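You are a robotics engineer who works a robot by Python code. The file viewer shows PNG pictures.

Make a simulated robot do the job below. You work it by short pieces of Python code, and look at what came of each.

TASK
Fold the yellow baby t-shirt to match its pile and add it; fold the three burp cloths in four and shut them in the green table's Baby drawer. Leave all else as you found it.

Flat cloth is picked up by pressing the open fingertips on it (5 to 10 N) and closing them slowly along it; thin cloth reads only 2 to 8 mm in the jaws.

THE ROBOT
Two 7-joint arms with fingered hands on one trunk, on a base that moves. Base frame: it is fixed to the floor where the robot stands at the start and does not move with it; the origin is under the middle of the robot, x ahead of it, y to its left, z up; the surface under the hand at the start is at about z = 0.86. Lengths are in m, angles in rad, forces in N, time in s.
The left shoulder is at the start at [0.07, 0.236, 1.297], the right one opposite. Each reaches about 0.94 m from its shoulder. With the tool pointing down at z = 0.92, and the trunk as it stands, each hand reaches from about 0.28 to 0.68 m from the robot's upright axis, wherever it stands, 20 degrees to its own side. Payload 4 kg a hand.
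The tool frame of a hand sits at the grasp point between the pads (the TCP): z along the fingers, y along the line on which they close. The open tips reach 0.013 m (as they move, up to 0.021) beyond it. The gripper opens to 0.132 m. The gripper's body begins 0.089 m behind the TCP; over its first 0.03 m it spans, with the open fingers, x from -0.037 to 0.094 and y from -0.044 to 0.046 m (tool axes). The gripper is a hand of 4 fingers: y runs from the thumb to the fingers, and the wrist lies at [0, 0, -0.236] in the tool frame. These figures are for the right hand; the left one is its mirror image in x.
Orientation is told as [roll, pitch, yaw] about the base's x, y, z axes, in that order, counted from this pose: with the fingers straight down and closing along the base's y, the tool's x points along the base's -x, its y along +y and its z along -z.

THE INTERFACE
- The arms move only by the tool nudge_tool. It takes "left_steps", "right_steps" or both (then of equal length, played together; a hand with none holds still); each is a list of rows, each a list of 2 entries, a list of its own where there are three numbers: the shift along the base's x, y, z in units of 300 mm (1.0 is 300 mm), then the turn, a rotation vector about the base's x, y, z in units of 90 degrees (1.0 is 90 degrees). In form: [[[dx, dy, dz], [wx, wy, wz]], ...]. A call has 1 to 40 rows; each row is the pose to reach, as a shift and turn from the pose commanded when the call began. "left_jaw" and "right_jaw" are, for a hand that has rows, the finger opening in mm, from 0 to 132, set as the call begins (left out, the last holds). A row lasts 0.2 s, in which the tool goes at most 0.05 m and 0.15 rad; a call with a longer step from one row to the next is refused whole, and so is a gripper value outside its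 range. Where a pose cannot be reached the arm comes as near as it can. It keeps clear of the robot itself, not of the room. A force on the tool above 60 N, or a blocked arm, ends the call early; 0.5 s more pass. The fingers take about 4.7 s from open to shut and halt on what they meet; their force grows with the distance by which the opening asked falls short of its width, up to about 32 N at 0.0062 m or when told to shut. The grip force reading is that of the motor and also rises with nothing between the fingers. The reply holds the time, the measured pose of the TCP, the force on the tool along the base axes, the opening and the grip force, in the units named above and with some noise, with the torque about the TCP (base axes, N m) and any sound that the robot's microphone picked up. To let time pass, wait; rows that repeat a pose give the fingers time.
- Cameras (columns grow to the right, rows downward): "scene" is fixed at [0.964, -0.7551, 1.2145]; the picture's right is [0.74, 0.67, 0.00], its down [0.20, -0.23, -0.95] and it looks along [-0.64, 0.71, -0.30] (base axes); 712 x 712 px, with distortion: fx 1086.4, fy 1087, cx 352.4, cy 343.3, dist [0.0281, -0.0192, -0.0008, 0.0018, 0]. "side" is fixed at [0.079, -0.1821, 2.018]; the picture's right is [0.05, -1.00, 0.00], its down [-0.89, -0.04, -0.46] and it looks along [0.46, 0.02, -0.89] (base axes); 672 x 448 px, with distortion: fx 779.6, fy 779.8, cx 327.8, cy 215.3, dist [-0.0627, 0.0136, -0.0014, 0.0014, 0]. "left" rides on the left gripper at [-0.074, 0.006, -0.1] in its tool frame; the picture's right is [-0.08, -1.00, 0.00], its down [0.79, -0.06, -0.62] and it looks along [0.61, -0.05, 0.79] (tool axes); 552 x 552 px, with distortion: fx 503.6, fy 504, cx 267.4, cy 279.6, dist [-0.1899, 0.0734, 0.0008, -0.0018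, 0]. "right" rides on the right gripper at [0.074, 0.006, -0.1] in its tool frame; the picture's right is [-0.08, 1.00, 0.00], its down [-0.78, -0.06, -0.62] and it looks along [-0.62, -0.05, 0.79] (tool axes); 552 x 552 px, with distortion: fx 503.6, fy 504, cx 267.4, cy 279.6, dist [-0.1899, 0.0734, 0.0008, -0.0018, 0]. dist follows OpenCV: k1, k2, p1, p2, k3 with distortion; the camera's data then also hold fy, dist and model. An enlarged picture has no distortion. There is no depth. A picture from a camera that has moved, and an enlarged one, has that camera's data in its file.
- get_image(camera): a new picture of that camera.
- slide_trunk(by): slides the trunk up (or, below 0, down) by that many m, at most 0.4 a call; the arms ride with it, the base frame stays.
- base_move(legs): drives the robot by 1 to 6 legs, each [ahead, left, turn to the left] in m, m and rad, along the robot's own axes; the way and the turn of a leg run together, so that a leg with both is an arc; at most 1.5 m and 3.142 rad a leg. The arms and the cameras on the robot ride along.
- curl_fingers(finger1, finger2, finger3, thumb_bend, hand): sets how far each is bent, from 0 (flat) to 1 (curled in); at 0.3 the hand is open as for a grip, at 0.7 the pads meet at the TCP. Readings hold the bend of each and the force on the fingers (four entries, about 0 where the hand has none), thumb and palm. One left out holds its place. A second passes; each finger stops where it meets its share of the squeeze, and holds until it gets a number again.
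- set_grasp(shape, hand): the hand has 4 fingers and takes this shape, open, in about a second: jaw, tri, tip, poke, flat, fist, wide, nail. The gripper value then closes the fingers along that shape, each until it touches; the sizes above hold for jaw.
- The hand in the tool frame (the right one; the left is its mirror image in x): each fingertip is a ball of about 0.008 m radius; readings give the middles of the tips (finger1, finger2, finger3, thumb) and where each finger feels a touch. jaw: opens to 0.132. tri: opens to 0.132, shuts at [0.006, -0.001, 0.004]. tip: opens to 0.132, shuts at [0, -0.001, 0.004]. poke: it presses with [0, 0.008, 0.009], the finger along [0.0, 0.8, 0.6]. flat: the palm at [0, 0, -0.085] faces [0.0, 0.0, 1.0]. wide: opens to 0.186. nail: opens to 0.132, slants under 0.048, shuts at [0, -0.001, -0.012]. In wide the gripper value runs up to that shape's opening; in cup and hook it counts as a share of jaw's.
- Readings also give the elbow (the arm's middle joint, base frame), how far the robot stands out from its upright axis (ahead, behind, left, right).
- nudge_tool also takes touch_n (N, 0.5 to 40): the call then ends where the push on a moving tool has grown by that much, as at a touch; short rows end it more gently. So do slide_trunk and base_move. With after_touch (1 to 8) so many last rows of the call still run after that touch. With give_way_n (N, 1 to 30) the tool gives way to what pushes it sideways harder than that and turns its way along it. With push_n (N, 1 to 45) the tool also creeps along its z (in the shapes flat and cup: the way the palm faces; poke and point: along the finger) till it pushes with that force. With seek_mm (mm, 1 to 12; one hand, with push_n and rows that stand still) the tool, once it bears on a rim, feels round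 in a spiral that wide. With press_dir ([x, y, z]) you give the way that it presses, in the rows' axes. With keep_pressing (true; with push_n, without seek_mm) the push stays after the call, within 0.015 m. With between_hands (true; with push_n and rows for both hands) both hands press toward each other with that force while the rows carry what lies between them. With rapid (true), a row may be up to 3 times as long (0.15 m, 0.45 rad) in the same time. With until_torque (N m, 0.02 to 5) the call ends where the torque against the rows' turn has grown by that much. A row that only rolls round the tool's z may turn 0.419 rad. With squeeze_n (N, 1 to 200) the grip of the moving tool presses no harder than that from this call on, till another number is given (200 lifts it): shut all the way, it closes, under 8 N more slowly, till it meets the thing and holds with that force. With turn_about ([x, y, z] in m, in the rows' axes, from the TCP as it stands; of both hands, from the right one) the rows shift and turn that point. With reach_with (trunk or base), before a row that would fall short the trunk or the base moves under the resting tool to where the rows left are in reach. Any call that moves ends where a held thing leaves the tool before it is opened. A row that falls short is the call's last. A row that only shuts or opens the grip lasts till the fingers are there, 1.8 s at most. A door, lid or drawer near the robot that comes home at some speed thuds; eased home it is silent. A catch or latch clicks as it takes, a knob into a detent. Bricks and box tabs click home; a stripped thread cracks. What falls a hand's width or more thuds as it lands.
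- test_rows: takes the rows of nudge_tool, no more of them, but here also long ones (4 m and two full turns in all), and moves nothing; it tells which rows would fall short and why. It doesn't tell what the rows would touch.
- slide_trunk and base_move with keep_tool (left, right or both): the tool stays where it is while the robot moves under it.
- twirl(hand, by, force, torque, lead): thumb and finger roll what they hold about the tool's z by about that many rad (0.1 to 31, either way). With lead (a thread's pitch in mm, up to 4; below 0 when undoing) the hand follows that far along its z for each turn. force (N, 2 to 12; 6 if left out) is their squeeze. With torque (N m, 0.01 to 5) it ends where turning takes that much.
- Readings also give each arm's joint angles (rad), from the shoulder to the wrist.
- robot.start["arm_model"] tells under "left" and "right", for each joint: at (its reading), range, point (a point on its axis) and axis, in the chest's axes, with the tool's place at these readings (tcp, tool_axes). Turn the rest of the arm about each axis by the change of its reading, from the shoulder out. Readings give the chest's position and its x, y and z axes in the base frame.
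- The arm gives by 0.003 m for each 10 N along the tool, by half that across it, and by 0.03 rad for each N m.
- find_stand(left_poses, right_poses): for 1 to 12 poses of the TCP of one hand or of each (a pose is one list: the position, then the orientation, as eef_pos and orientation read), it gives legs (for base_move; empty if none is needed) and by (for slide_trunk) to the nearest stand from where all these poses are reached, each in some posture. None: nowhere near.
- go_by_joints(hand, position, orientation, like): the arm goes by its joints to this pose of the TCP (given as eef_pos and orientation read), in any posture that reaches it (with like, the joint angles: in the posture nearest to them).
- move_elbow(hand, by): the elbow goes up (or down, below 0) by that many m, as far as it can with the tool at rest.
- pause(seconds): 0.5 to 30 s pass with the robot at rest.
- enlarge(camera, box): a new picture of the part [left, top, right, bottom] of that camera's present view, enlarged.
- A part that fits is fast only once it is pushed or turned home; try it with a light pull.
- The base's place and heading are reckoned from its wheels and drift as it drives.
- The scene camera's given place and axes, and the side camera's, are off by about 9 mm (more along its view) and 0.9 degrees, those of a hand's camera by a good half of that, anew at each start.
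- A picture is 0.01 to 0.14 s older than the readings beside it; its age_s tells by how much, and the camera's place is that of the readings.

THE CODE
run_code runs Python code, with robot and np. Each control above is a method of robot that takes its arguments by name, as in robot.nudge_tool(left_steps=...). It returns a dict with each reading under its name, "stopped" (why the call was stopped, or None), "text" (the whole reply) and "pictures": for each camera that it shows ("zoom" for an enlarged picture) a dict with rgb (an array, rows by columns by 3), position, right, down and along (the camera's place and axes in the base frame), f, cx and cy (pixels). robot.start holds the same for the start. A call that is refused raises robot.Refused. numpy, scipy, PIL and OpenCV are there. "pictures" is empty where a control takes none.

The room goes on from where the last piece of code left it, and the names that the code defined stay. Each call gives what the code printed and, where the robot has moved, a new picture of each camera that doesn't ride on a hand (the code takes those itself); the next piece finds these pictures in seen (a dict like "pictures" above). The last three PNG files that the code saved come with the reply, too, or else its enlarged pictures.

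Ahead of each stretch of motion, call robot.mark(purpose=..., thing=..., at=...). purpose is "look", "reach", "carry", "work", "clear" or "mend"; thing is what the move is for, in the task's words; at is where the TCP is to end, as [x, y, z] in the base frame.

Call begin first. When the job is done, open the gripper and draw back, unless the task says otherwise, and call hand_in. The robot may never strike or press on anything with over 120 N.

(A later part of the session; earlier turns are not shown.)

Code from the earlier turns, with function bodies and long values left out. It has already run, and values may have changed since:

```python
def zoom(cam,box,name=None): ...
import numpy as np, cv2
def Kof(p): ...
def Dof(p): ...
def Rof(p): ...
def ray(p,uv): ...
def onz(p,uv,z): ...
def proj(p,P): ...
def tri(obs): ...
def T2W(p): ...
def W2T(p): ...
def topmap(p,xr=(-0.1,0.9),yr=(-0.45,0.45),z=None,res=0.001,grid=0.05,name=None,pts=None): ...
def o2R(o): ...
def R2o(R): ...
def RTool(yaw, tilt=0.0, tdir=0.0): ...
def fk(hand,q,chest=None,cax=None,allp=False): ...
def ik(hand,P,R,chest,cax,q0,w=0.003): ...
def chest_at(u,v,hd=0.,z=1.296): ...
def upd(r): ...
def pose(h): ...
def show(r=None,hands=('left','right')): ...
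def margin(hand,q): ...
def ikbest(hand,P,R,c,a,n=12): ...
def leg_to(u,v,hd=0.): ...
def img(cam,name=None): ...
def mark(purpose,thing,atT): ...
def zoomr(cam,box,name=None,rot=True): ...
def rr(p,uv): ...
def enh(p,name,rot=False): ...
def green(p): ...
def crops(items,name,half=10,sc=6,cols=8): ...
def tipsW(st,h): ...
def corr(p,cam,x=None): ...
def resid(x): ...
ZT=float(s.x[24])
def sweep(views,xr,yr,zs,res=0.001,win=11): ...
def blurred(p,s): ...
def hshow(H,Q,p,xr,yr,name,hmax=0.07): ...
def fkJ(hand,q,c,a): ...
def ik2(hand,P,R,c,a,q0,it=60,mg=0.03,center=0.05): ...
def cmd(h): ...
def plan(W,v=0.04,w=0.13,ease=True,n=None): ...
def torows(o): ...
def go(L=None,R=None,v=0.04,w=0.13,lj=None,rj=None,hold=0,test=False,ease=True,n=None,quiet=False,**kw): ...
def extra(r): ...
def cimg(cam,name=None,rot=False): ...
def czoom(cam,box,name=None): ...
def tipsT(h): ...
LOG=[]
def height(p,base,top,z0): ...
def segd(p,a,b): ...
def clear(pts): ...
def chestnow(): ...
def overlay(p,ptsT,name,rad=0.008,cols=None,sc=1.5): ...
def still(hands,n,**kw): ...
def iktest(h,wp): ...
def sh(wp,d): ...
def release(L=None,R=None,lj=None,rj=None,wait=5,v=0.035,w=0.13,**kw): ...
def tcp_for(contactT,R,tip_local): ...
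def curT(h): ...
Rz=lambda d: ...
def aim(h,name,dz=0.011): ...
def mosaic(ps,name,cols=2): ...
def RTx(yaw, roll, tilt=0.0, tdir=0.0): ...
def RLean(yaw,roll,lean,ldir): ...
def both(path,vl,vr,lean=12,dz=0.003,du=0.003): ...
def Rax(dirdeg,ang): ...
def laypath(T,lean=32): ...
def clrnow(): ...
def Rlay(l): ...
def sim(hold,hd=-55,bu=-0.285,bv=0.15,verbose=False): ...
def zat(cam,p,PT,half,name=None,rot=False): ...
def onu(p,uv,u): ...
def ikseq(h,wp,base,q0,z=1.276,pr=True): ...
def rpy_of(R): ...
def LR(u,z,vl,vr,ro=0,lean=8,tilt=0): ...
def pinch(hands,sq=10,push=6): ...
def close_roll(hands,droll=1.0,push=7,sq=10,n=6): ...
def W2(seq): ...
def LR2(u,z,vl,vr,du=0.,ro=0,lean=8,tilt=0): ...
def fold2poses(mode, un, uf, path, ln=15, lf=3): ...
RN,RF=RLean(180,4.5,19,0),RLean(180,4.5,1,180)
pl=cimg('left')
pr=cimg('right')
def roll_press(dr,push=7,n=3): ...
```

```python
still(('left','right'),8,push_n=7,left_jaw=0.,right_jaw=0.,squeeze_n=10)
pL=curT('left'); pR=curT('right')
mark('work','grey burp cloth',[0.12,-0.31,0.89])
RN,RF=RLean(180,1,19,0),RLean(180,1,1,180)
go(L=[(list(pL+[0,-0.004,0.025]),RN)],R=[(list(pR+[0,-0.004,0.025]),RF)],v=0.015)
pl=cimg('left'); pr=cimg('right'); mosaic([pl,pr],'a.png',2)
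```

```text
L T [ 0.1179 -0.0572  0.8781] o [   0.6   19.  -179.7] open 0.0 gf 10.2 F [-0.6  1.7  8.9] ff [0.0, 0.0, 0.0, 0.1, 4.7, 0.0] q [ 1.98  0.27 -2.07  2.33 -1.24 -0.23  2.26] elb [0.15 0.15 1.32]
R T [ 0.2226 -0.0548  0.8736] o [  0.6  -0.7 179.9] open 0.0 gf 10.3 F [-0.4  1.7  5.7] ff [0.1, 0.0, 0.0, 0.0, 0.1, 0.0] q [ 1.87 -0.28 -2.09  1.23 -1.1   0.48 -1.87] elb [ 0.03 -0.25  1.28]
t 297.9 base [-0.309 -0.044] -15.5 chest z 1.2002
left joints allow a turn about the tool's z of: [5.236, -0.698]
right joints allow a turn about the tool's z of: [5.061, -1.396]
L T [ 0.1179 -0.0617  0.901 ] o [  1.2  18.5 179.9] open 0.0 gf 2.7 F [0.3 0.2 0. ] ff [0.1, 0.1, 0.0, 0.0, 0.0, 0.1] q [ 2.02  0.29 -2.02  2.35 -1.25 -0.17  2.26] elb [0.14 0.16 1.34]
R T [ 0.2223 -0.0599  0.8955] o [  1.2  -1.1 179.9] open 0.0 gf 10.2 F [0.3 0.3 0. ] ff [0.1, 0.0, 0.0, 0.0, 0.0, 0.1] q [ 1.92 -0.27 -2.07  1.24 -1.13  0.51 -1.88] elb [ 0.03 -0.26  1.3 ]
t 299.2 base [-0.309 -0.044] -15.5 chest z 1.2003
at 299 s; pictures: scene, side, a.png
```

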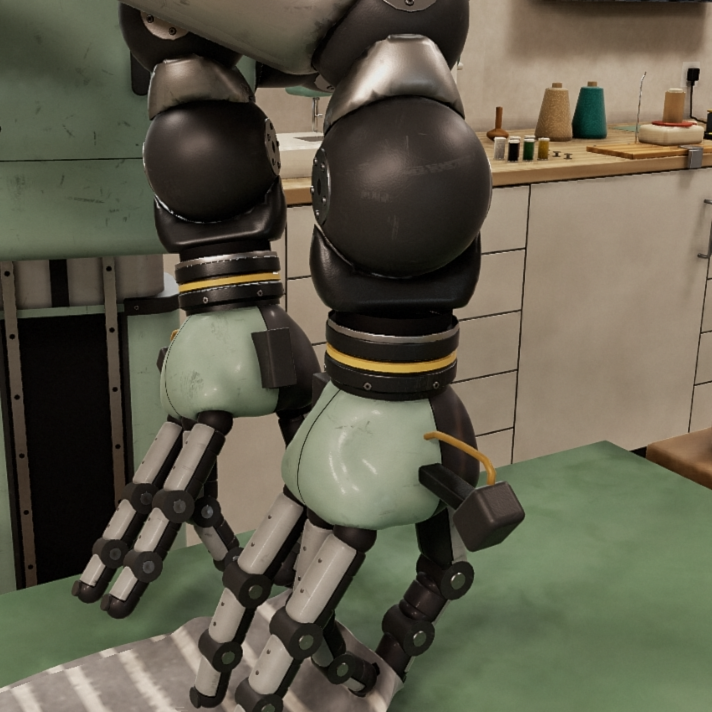

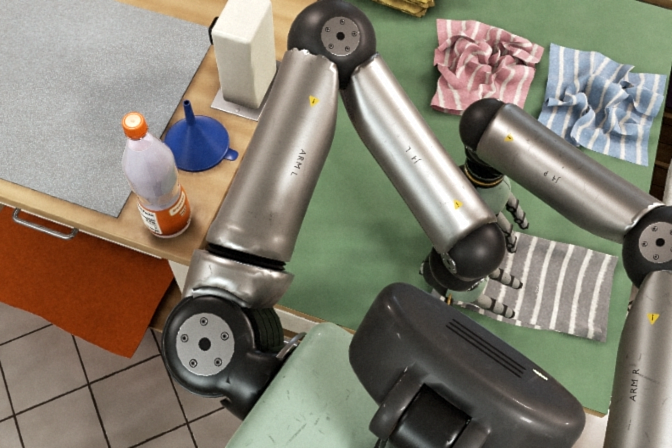

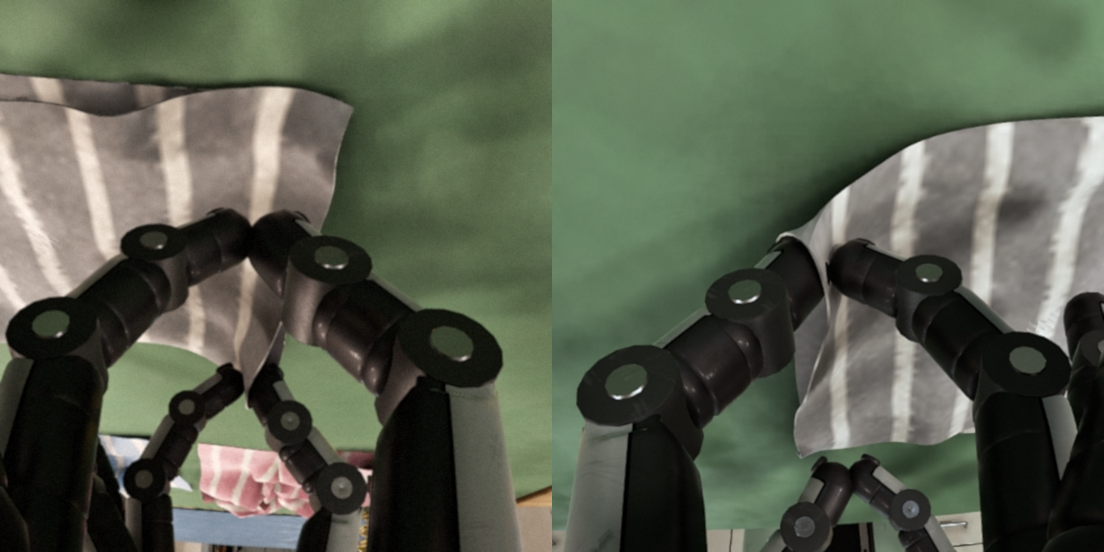

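```python
z1=czoom('left',[100,40,400,340],'a.png')
print([np.round(W2T(onz(pl,p,ZT+0.004))[0][:2],3) for p in [(353,108),(338,150),(325,220),(130,84),(10,74),(110,116),(275,88)]])
topmap(czoom('side',[412,170,672,370]),xr=(0.03,0.35),yr=(-0.36,0.0),res=0.0005,z=ZT+0.003,name='m1.png')
```

```text
[array([ 0.099, -0.042]), array([ 0.115, -0.043]), array([ 0.146, -0.042]), array([ 0.097, -0.101]), array([ 0.095, -0.133]), array([ 0.108, -0.108]), array([ 0.095, -0.063])]
at 300 s; pictures: a.png, m1.png
```

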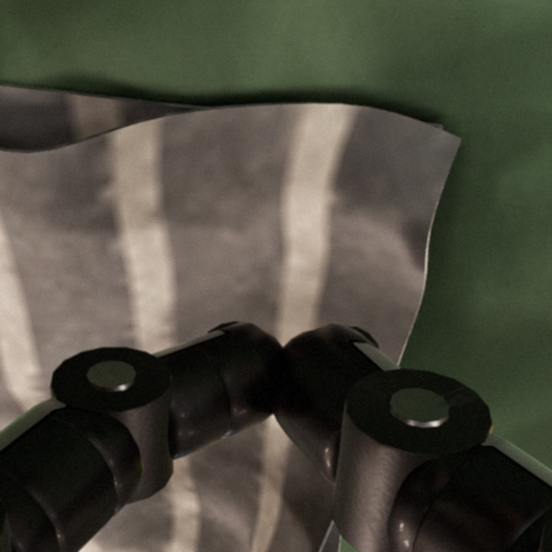

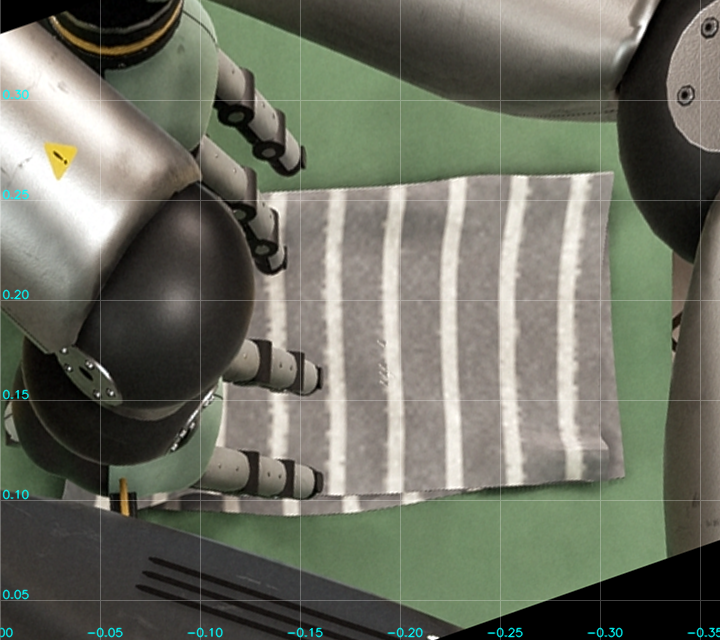

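```python
for ln,lf,vR in ((8,6,-0.072),(10,5,-0.07),(6,8,-0.08)):
    Lw=[([0.114,-0.044,0.876],RLean(180,-0.3,ln,0))]; Rw=[([0.224,vR,0.90],RLean(180,0,lf,180))]
    iktest('left',Lw); iktest('right',Rw)
    r=go(L=Lw,R=Rw,v=0.012,test=True)
```

```text
l [ 0.114 -0.044  0.876] err 0.0 0.0 [ 1.98  0.39 -2.08  2.26 -1.14 -0.03  2.06] mg 0.25 elb [0.15 0.19 1.32] clr 0.213
r [ 0.224 -0.072  0.9  ] err 0.0 0.0 [ 1.9  -0.28 -2.11  1.13 -1.16  0.64 -1.98] mg 0.12 elb [ 0.03 -0.25  1.29] clr 0.405
5 rows: every row is in reach
left fingertips at the last pose, as now bent (base frame): [[0.507, -0.427, 0.876], [0.556, -0.35, 0.871], [0.552, -0.438, 0.882], [0.56, -0.337, 0.873]]
right fingertips at the last pose, as now bent (base frame): [[0.652, -0.491, 0.897], [0.652, -0.409, 0.895], [0.61, -0.471, 0.898], [0.657, -0.393, 0.896]]
l [ 0.114 -0.044  0.876] err 0.0 0.0 [ 2.    0.37 -2.09  2.28 -1.14 -0.07  2.09] mg 0.23 elb [0.15 0.18 1.32] clr 0.219
r [ 0.224 -0.07   0.9  ] err 0.0 0.0 [ 1.9  -0.27 -2.09  1.16 -1.16  0.61 -1.97] mg 0.13 elb [ 0.03 -0.25  1.29] clr 0.404
5 rows: every row is in reach
left fingertips at the last pose, as now bent (base frame): [[0.507, -0.427, 0.875], [0.556, -0.35, 0.871], [0.552, -0.438, 0.882], [0.56, -0.337, 0.873]]
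right fingertips at the last pose, as now bent (base frame): [[0.652, -0.49, 0.898], [0.653, -0.407, 0.895], [0.61, -0.469, 0.898], [0.658, -0.391, 0.896]]
l [ 0.114 -0.044  0.876] err 0.0 0.0 [ 1.97  0.41 -2.07  2.24 -1.14  0.    2.02] mg 0.28 elb [0.15 0.2  1.32] clr 0.208
r [ 0.224 -0.08   0.9  ] err 0.0 0.0 [ 1.9  -0.29 -2.15  1.1  -1.16  0.71 -2.01] mg 0.12 elb [ 0.03 -0.25  1.29] clr 0.411
5 rows: every row is in reach
left fingertips at the last pose, as now bent (base frame): [[0.508, -0.427, 0.877], [0.556, -0.35, 0.871], [0.552, -0.438, 0.881], [0.559, -0.337, 0.873]]
right fingertips at the last pose, as now bent (base frame): [[0.649, -0.499, 0.896], [0.65, -0.417, 0.895], [0.608, -0.478, 0.899], [0.655, -0.4, 0.896]]
at 300 s; pictures: scene, side
```

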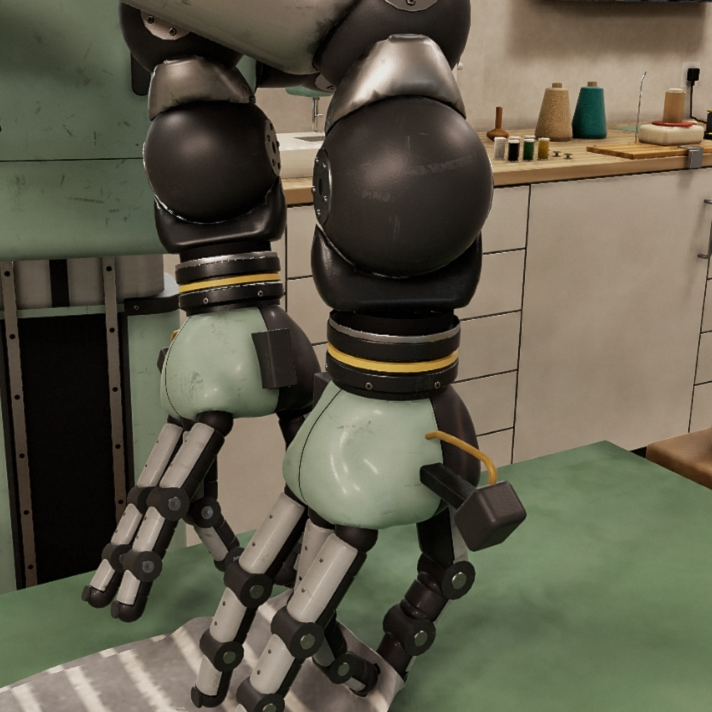

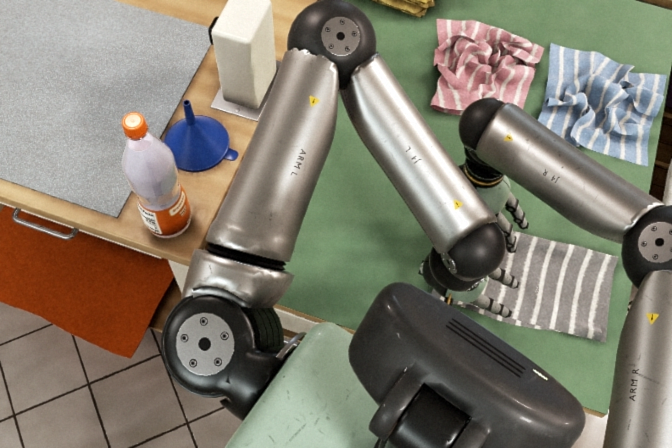

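```python
mark('mend','grey burp cloth',[0.114,-0.044,0.876])
RN,RF=RLean(180,0.0,8,0),RLean(180,0,6.5,180)
release(L=[([0.114,-0.046,0.895],RLean(180,0,11,0)),([0.114,-0.044,0.879],RN)],R=[([0.223,-0.063,0.896],RLean(180,0,5,180)),([0.223,-0.066,0.896],RF)],lj=34,wait=2,v=0.007,w=0.05)
still(('left',),4,push_n=8)
pl=cimg('left'); pr=cimg('right'); mosaic([pl,pr],'a.png',2)
```

```text
L T [ 0.1147 -0.0445  0.8785] o [ -0.2   8.3 179.5] open 0.034 gf 0.0 F [0.3 0.3 0.5] ff [0.0, 0.0, 0.0, 0.0, 0.1, 0.1] q [ 1.96  0.41 -2.04  2.28 -1.18 -0.04  2.05] elb [0.15 0.19 1.31]
R T [ 0.2239 -0.0658  0.8954] o [ -0.4  -6.6 180. ] open 0.0 gf 10.0 F [0.4 0.1 0. ] ff [0.0, 0.1, 0.0, 0.0, 0.0, 0.0] q [ 1.9  -0.29 -2.11  1.13 -1.15  0.65 -1.97] elb [ 0.03 -0.25  1.29]
t 303.2 base [-0.309 -0.044] -15.5 chest z 1.2003
left joints allow a turn about the tool's z of: [5.061, -0.873]
right joints allow a turn about the tool's z of: [5.061, -1.222]
L T [ 0.1149 -0.0446  0.8759] o [1.000e-01 8.400e+00 1.795e+02] open 0.0343 gf 0.0 F [-0.7 -0.3  7.8] ff [0.1, 0.0, 0.1, 0.1, 2.1, 0.0] q [ 1.96  0.42 -2.04  2.27 -1.18 -0.06  2.05] elb [0.15 0.2  1.31]
t 304.2 base [-0.309 -0.044] -15.5 chest z 1.2003
left joints allow a turn about the tool's z of: [5.061, -0.873]
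at 304 s; pictures: scene, side, a.png
```

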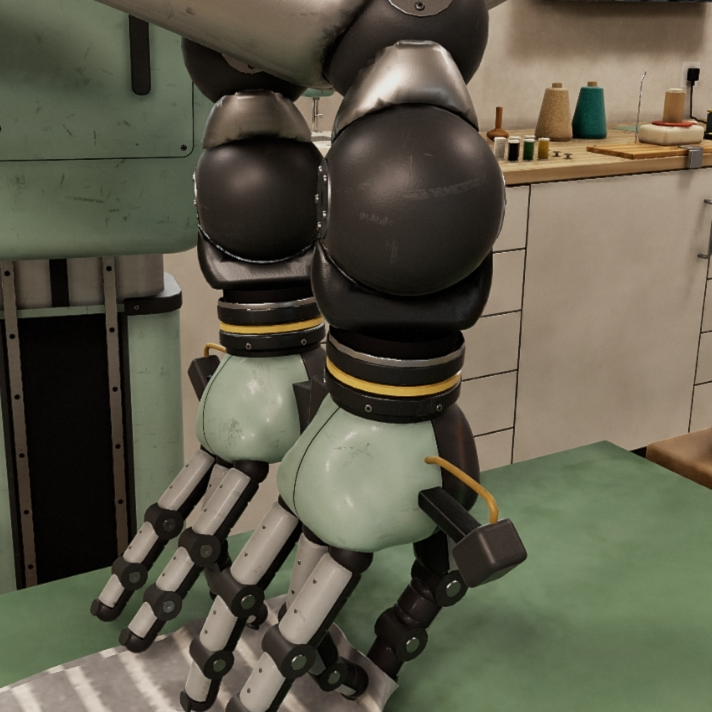

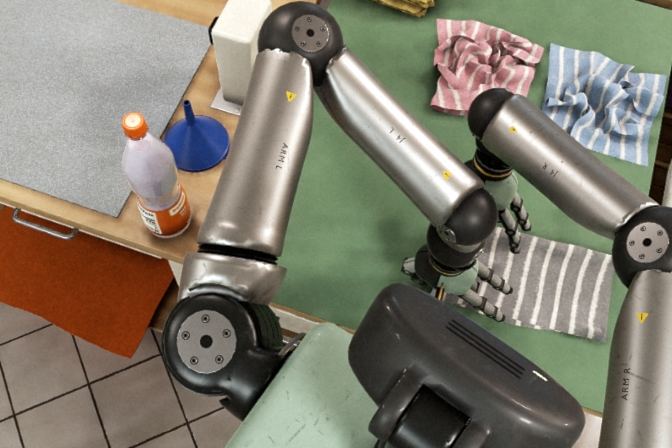

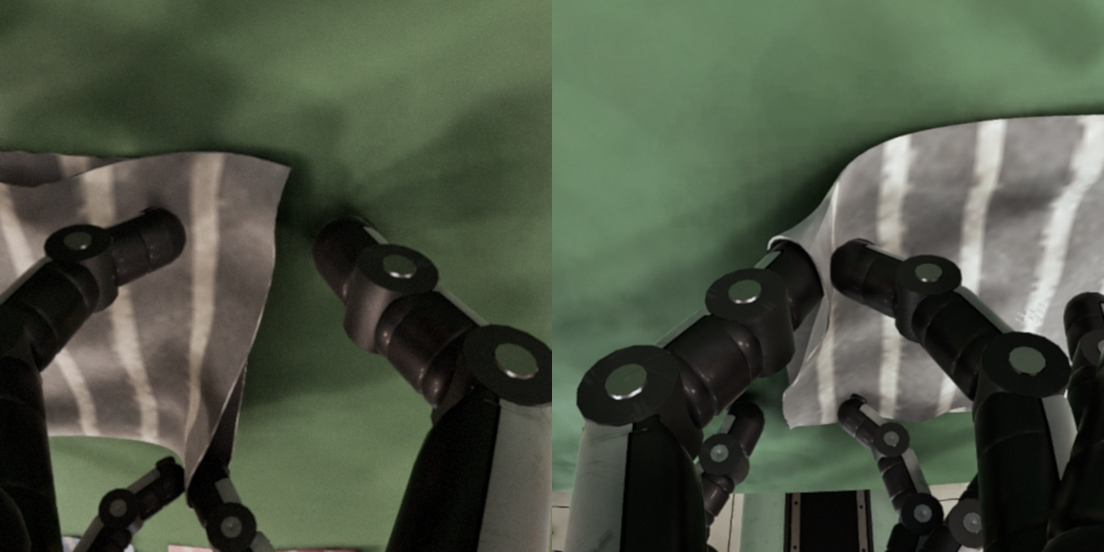

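```python
still(('left',),8,push_n=9,left_jaw=0.,squeeze_n=10)
pL=curT('left')
mark('work','grey burp cloth',[0.12,-0.30,0.89])
go(L=[(list(pL+[0,-0.012,0.026]),RLean(180,0,9,0))],v=0.015)
pl=cimg('left'); pr=cimg('right'); mosaic([pl,pr],'a.png',2)
z1=czoom('left',[120,60,400,340],'b.png')
```

```text
L T [ 0.116  -0.0426  0.8766] o [ -0.4   8.5 179.5] open 0.0 gf 10.0 F [1.2 2.1 9.5] ff [0.0, 0.0, 0.0, 0.0, 6.0, 0.0] q [ 1.96  0.41 -2.04  2.27 -1.19 -0.05  2.05] elb [0.15 0.19 1.31]
t 309.6 base [-0.309 -0.044] -15.5 chest z 1.2002
left joints allow a turn about the tool's z of: [5.061, -0.873]
L T [ 0.1154 -0.0555  0.8992] o [   0.4    8.4 -179.9] open 0.0 gf 4.5 F [0.4 0.2 0.1] ff [0.0, 0.0, 0.0, 0.1, 0.0, 0.0] q [ 1.99  0.4  -1.99  2.27 -1.21  0.01  2.08] elb [0.15 0.19 1.32]
t 310.8 base [-0.309 -0.044] -15.5 chest z 1.2002
at 312 s; pictures: scene, side, a.png, b.png
```

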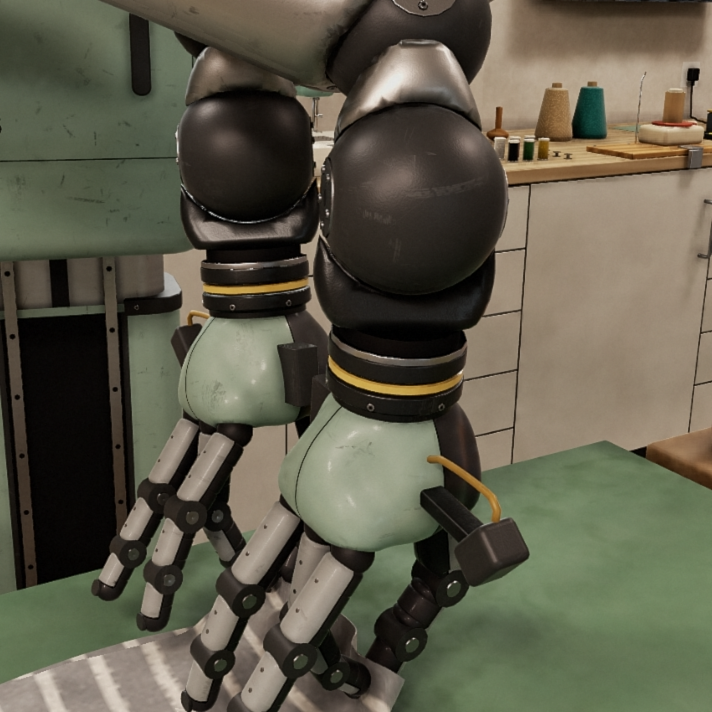

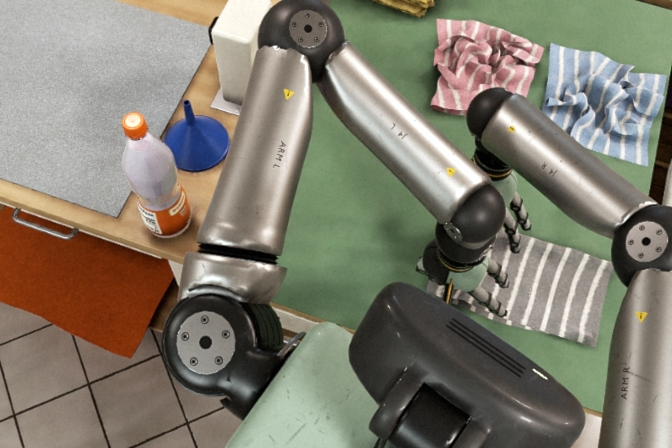

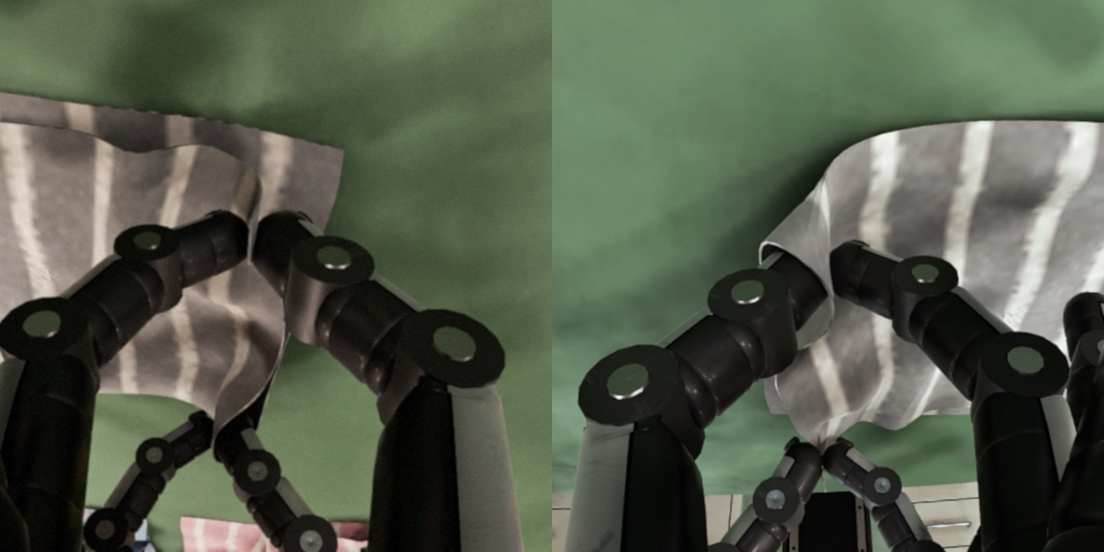

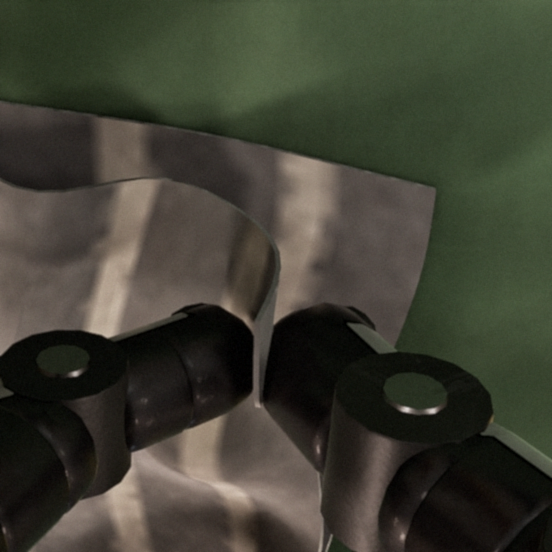

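```python
import re
for t in LOG[-32:]:
    m=re.findall(r'(?:left|right)[_ ]touch[^\n]*',t)
    tt=re.search(r'time[^\d]*([\d.]+)',t)
    if m: print(tt.group(1) if tt else None,[x[:230] for x in m])
print(LOG[-2][:3000])
z=czoom('right',[215,410,335,530],'a.png')
```

```text
227.5 ['left_touch: [-, [-0.0053, 0.0229, 0.0137], -, -]', 'right_touch: [-, [0.0048, 0.0229, 0.0144], -, -]']
234.0 ['right_touch: [[0.0237, 0.0861, 0.0069], -, -, -]']
239.2 ['left_touch: [-, [-0.005, 0.0236, 0.0143], -, -]', 'right_touch: [-, [0.0047, 0.0241, 0.0138], -, -]']
240.9 ['left_touch: [-, [-0.0046, 0.0056, 0.0158], -, -]', 'right_touch: [-, [0.0045, 0.0071, 0.0155], -, -]']
246.0 ['left_touch: [-, [-0.0051, 0.0243, 0.0141], -, [-0.0063, -0.0301, 0.0139]]']
291.9 ['left_touch: [-, -, -, [-0.0055, -0.0289, 0.0141]]', 'right_touch: [-, -, -, [0.0035, -0.0285, 0.0143]]']
292.8 ['left_touch: [-, -, -, [-0.0057, -0.03, 0.0139]]', 'right_touch: [-, -, -, [0.0013, -0.029, 0.0139]]']
293.7 ['left_touch: [-, -, -, [-0.0062, -0.0304, 0.0136]]', 'right_touch: [-, -, -, [0.0031, -0.0287, 0.0145]]']
297.9 ['left_touch: [-, -, -, [-0.0034, -0.01, 0.0126]]']
304.2 ['left_touch: [-, -, -, [-0.0064, -0.0307, 0.0138]]']
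309.6 ['left_touch: [-, -, -, [-0.0057, -0.0124, 0.0141]]']
time_s: 309.6
left_eef_pos: [0.5589, -0.3441, 0.8766]
left_orientation: [-0.007, 0.148, 2.841]
left_wrist_force: [1.8, 1.7, 9.5]
left_mean force: [1.77, 1.92, 8.99]
left_wrist_torque: [0.1, 0.04, -0.01]
left_opening: 0.0
left_finger_force: 10.0
left_shape: tip
left_bend: [0.18, 0.71, 0.26, 0.7]
left_finger forces: [0.0, 0.0, 0.0, 0.0, 6.0, 0.0]
left_fingertips: [[-0.0224, 0.0839, 0.0014], [-0.0007, 0.0058, 0.0043], [0.0233, 0.0774, 0.0032], [0.0003, -0.0105, 0.0036]]
left_touch: [-, -, -, [-0.0057, -0.0124, 0.0141]]
left_joint angles: [1.955, 0.414, -2.042, 2.271, -1.189, -0.052, 2.049]
left_elbow: [0.6598, -0.127, 1.311]
right_eef_pos: [0.6555, -0.3965, 0.896]
right_orientation: [-0.002, -0.112, 2.852]
right_wrist_force: [0.0, 0.4, 0.0]
right_mean force: [0.04, 0.34, -0.07]
right_wrist_torque: [-0.02, -0.01, 0.01]
right_opening: 0.0
right_finger_force: 10.1
right_shape: tip
right_bend: [0.17, 0.71, 0.26, 0.7]
right_finger forces: [0.1, 0.0, 0.0, 0.0, 0.0, 0.0]
right_fingertips: [[0.0237, 0.0864, -0.0002], [-0.0001, 0.0056, 0.0045], [-0.0226, 0.079, 0.0034], [0.0007, -0.0092, 0.0037]]
right_joint angles: [1.901, -0.298, -2.117, 1.124, -1.152, 0.656, -1.97]
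right_elbow: [0.419, -0.5149, 1.29]
left joints allow a turn about the tool's z of: [5.061, -0.873]
trunk travel left (down, up): [-0.68, 0.26]
robot x, y, heading: [0.1514, -0.2236, -0.562]
stands out: [0.63, 0.29, 0.42, 0.31]
chest position: [0.1564, -0.2227, 1.2002]
chest axes: [[0.8484, -0.5294, -0.0031], [0.5294, 0.8484, -0.0012], [0.0033, -0.0006, 1.0]]
at 315 s; pictures: a.png
```

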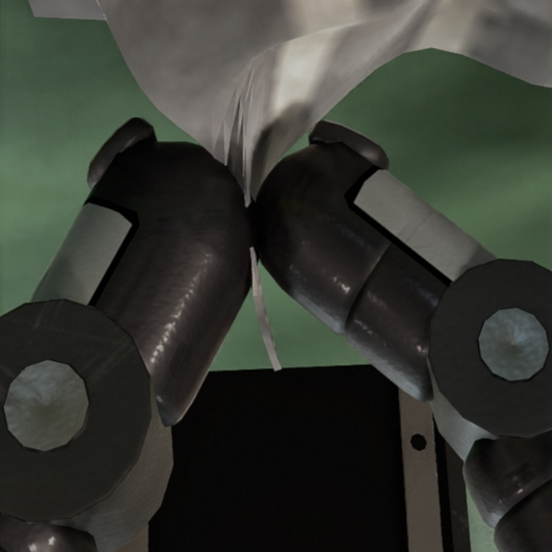

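```python
print([np.round(W2T(onz(pl,p,ZT+0.003))[0][:2],3) for p in [(344,150),(325,230),(200,117),(10,92)]])
mark('mend','grey burp cloth',[0.116,-0.06,0.877])
RN=RLean(180,0,8,0)
go(L=[([0.116,-0.046,0.886],RN)],v=0.01,quiet=True)
release(L=[([0.116,-0.046,0.893],RN),([0.117,-0.055,0.902],RN)],lj=30,wait=3,v=0.008)
pl=aim('left','a.png'); pr=cimg('right','b.png')
topmap(czoom('side',[412,170,672,370]),xr=(0.03,0.35),yr=(-0.36,0.0),res=0.0005,z=ZT+0.003,name='m1.png')
```

```text
[array([ 0.105, -0.034]), array([ 0.136, -0.035]), array([ 0.098, -0.076]), array([ 0.093, -0.129])]
L T [ 0.117  -0.0557  0.9021] o [   0.3    7.8 -179.9] open 0.0304 gf 0.0 F [-0.3  0.3  0.2] ff [0.0, 0.0, 0.0, 0.1, 0.1, 0.0] q [ 1.99  0.41 -1.98  2.26 -1.22  0.03  2.06] elb [0.15 0.2  1.32]
t 318.8 base [-0.309 -0.044] -15.5 chest z 1.2002
left joints allow a turn about the tool's z of: [5.061, -0.873]
at 319 s; pictures: scene, side, a.png, b.png, m1.png
```

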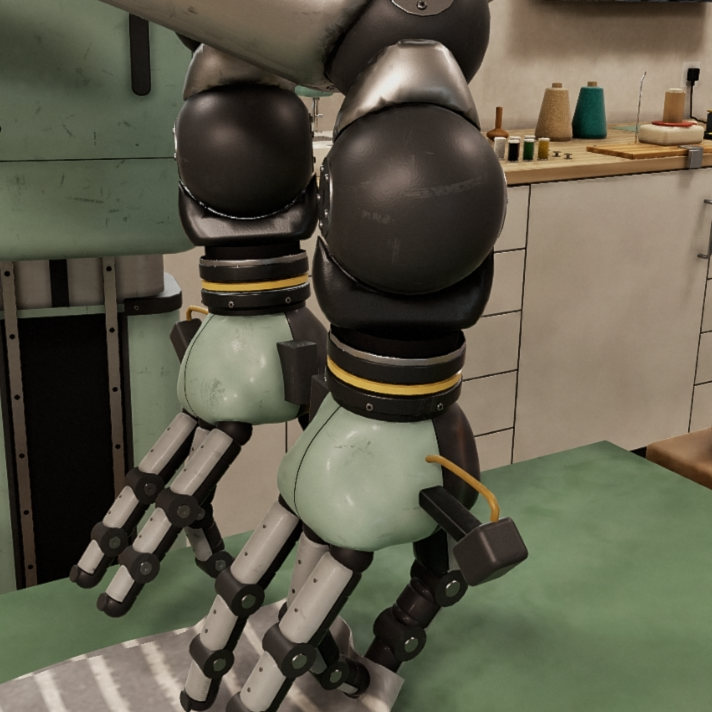

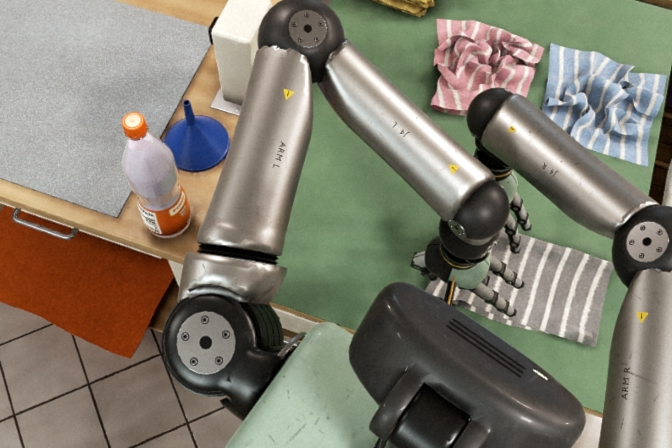

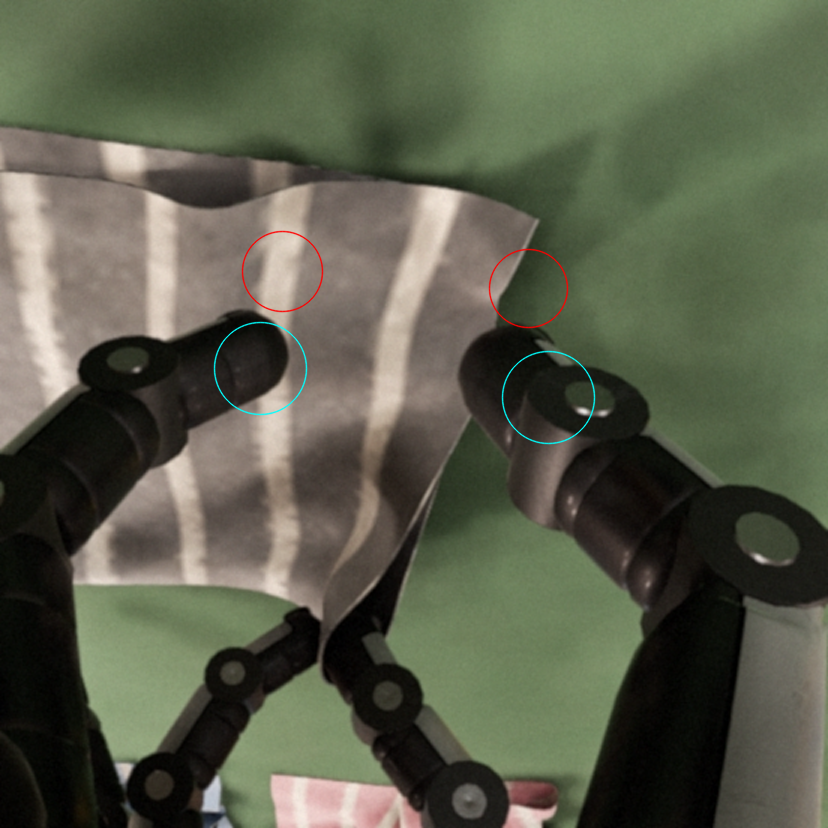

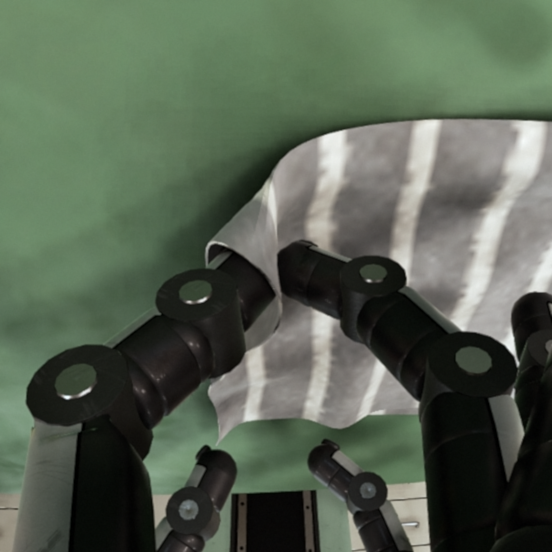

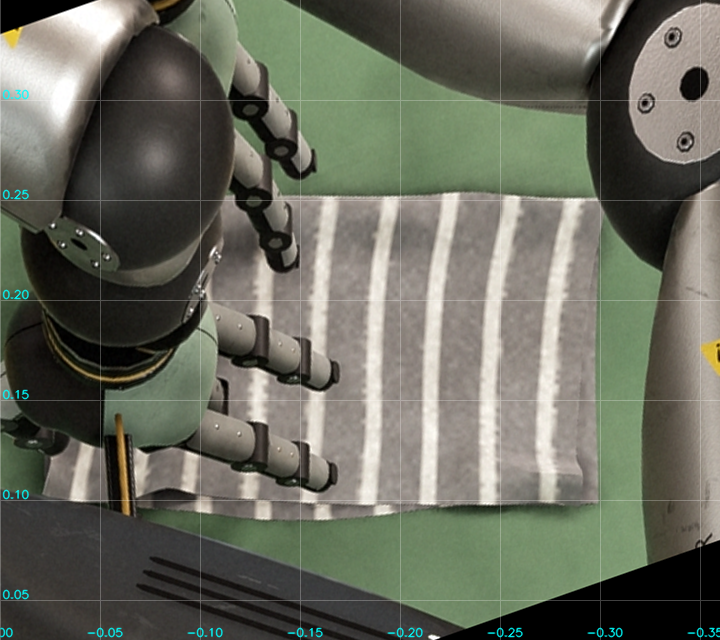

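```python
RN=RLean(180,0.3,7,0)
go(L=[([0.120,-0.061,0.890],RN),([0.120,-0.061,0.879],RN)],v=0.01,quiet=True)
still(('left',),4,push_n=10)
pl0=cimg('left')
still(('left',),8,push_n=10,left_jaw=0.,squeeze_n=10)
pL=curT('left'); pl1=cimg('left')
mark('work','grey burp cloth',[0.12,-0.28,0.89])
go(L=[(list(pL+[0,-0.006,0.024]),RLean(180,0,8,0))],v=0.015)
pl=cimg('left'); z1=czoom('left',[120,60,400,340]); mosaic([pl0,pl1,pl,z1],'a.png',2)
```

```text
L T [ 0.1205 -0.0614  0.8755] o [  0.2   7.3 180. ] open 0.032 gf 0.0 F [-0.7  0.1 10.8] ff [0.1, 0.0, 0.0, 0.1, 4.0, 0.1] q [ 1.94  0.38 -2.03  2.21 -1.18 -0.02  2.03] elb [0.15 0.18 1.31]
t 320.9 base [-0.309 -0.044] -15.5 chest z 1.2008
left joints allow a turn about the tool's z of: [5.061, -0.873]
L T [ 0.1205 -0.0605  0.8762] o [-1.0e-01  7.3e+00  1.8e+02] open 0.0033 gf 10.3 F [ 0.5  1.7 10.4] ff [0.0, 0.1, 0.0, 0.0, 3.2, 0.1] q [ 1.94  0.38 -2.03  2.21 -1.18 -0.02  2.03] elb [0.15 0.18 1.31]
t 325.0 base [-0.309 -0.044] -15.5 chest z 1.2007
left joints allow a turn about the tool's z of: [5.061, -0.873]
L T [ 0.1209 -0.0667  0.8963] o [   0.4    7.6 -179.9] open 0.0023 gf 4.7 F [ 0.7 -0.1  0.4] ff [0.0, 0.1, 0.0, 0.0, 0.0, 0.1] q [ 1.98  0.39 -1.99  2.22 -1.2   0.02  2.05] elb [0.15 0.18 1.32]
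t 326.4 base [-0.309 -0.044] -15.5 chest z 1.2008
at 327 s; pictures: scene, side, a.png
```

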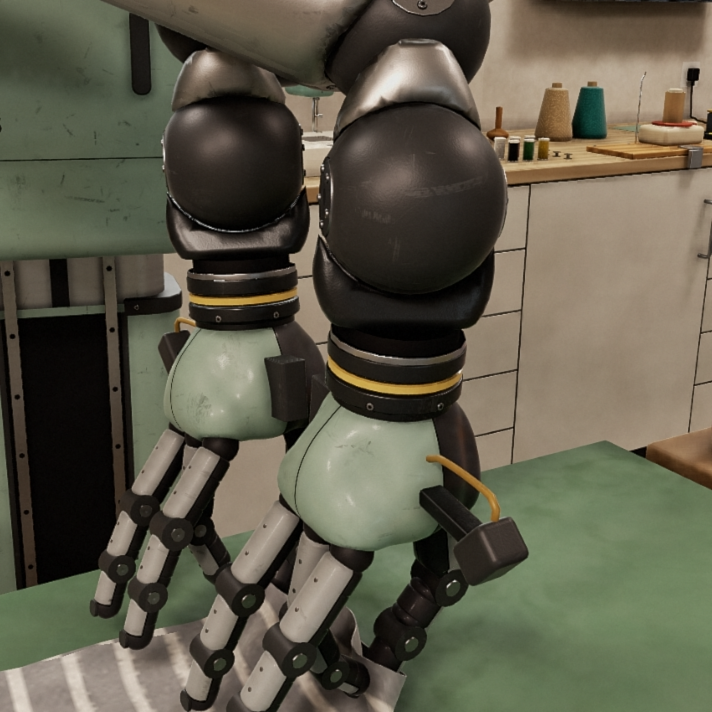

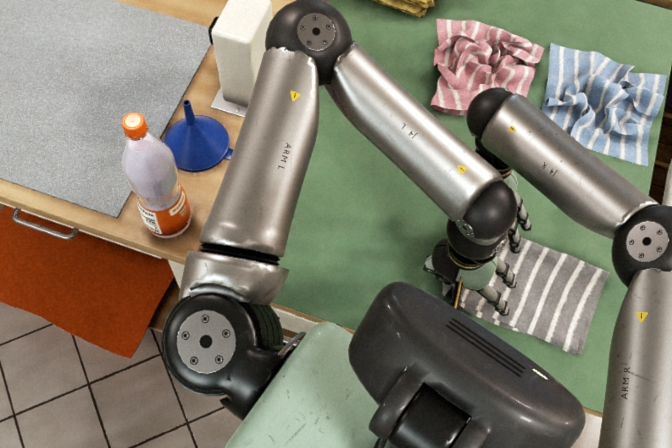

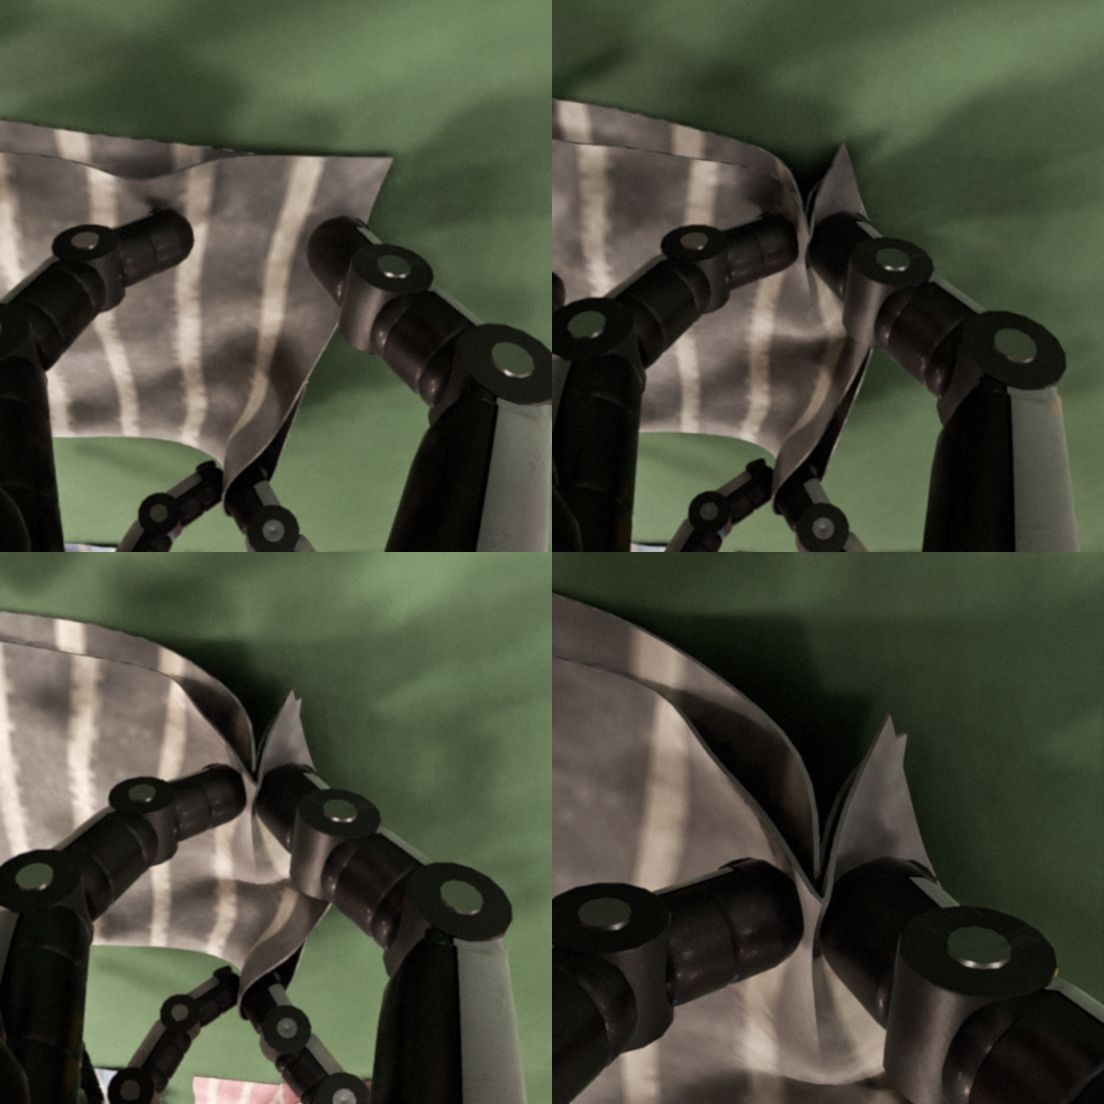

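```python
ps=czoom('side',[452,205,662,365],'a.png')
topmap(ps,xr=(0.03,0.32),yr=(-0.34,-0.03),res=0.0005,z=ZT+0.004,name='m1.png')
```

```text
at 327 s; pictures: a.png, m1.png
```

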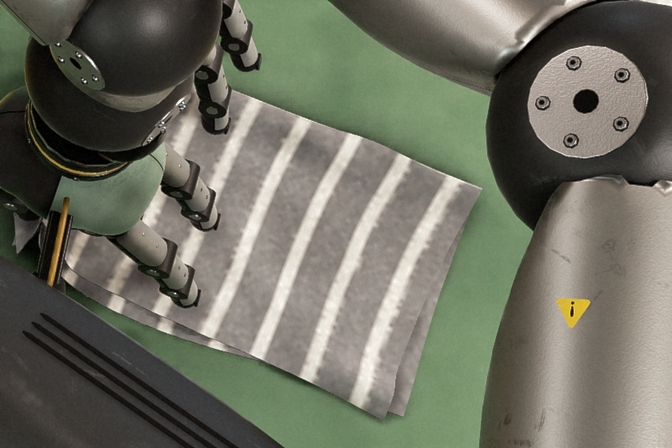

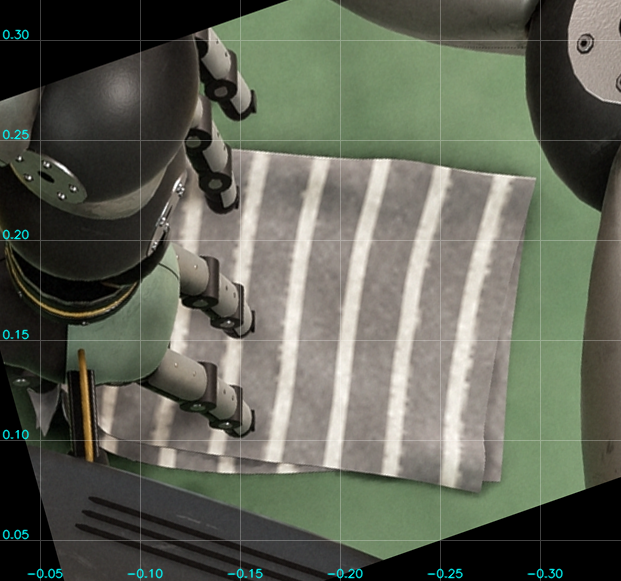

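```python
mark('work','grey burp cloth',[0.10,-0.232,0.89])
def RA(yaw,ro,ln): return RLean(yaw,ro,abs(ln),yaw+180 if ln>0 else yaw)
Lw=[([0.116,-0.092,0.942],RA(178,2,9)),([0.111,-0.138,0.955],RA(176,3,10)),([0.104,-0.198,0.936],RA(174,4,10)),([0.100,-0.226,0.902],RA(173,5,10))]
Rw=[([0.226,-0.099,0.955],RA(178,2,-7)),([0.223,-0.156,0.972],RA(176,3,-7)),([0.217,-0.230,0.947],RA(174,4,-7)),([0.213,-0.264,0.902],RA(173,5,-7))]
go(L=Lw,R=Rw,v=0.02)
pl=cimg('left'); pr=cimg('right'); mosaic([pl,pr],'a.png',2)
```

```text
L T [ 0.0996 -0.2273  0.902 ] o [  4.8  10.4 172.8] open 0.0023 gf 4.6 F [0.5 0.3 0.1] ff [0.1, 0.0, 0.1, 0.0, 0.0, 0.0] q [ 1.94  0.01 -1.9   1.91 -1.14  0.04  2.02] elb [0.13 0.05 1.32]
R T [ 0.2127 -0.2636  0.9021] o [  4.8  -7.  172.8] open 0.0 gf 10.0 F [0.1 0.3 0. ] ff [0.0, 0.1, 0.1, 0.1, 0.1, 0.0] q [ 1.97  0.09 -2.21  1.41 -1.18  0.56 -2.04] elb [ 0.01 -0.38  1.32]
t 330.9 base [-0.309 -0.044] -15.5 chest z 1.2
at 331 s; pictures: scene, side, a.png
```

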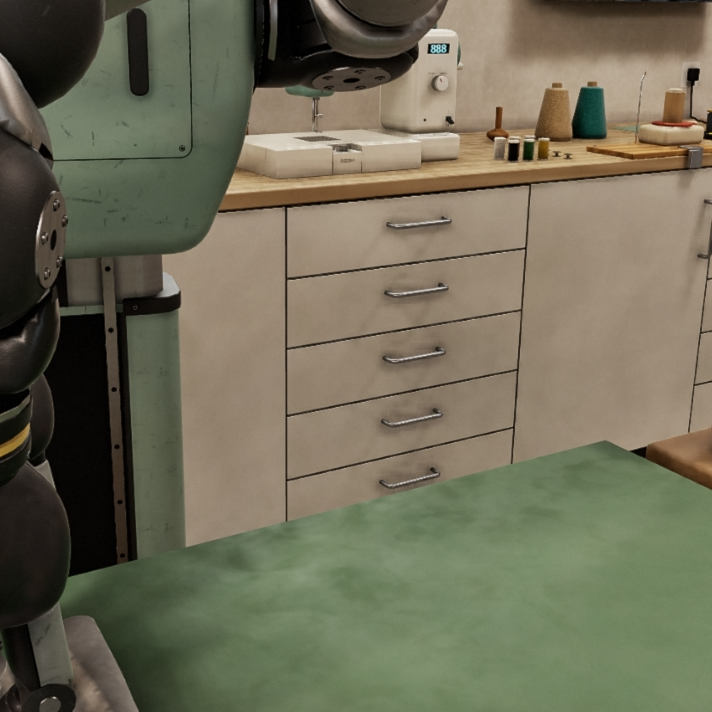

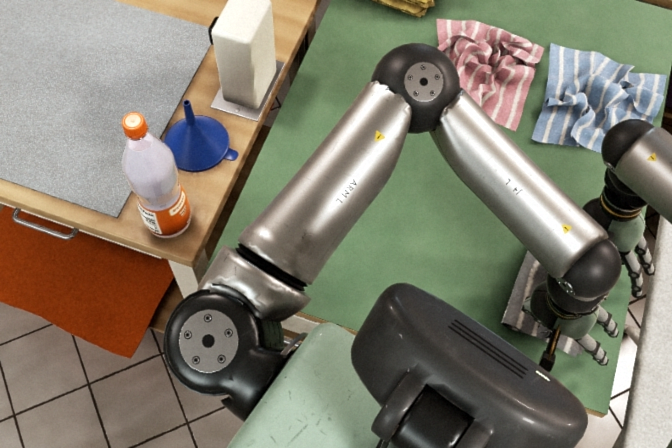

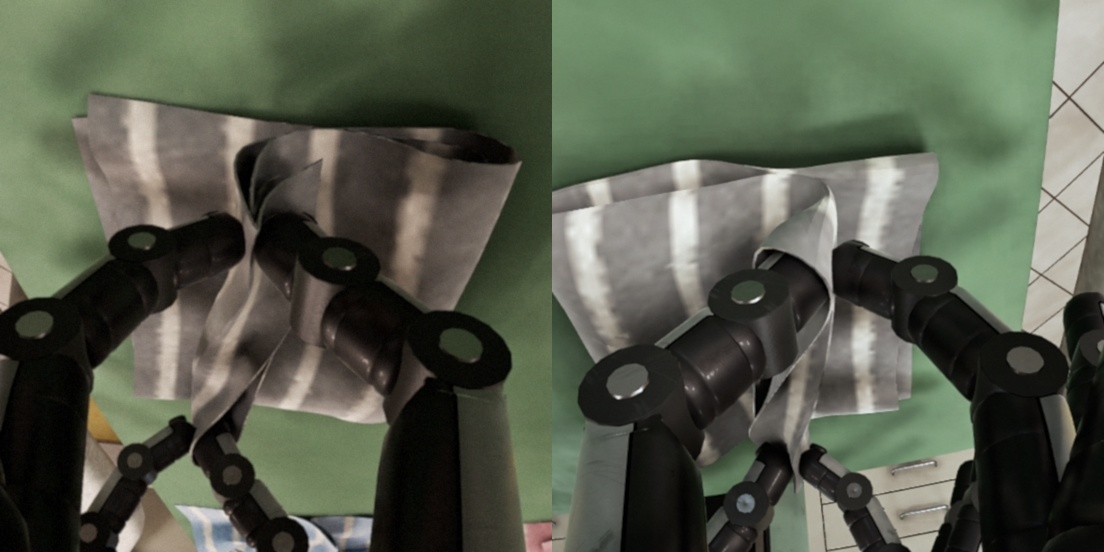

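```python
f=lambda p,uv,dz: np.round(W2T(onz(p,uv,ZT+dz))[0][:2],3)
print('L: corners',f(pl,(90,94),0.005),f(pl,(72,118),0.002),'fold near',f(pl,(520,162),0.008),f(pl,(520,162),0.015),'fold far',f(pl,(390,420),0.012),'far corner',f(pl,(135,398),0.008))
print('R: far corner',f(pr,(385,153),0.008),'near',f(pr,(347,410),0.005),f(pr,(360,398),0.002),'fold near',f(pr,(150,465),0.012))
ps=czoom('side',[470,225,650,375],'a.png')
```

```text
L: corners [ 0.073 -0.279] [ 0.082 -0.289] fold near [ 0.093 -0.158] [ 0.088 -0.161] fold far [ 0.245 -0.177] far corner [ 0.244 -0.311]
R: far corner [ 0.218 -0.304] near [ 0.067 -0.28 ] [ 0.071 -0.288] fold near [ 0.057 -0.169]
at 335 s; pictures: a.png
```

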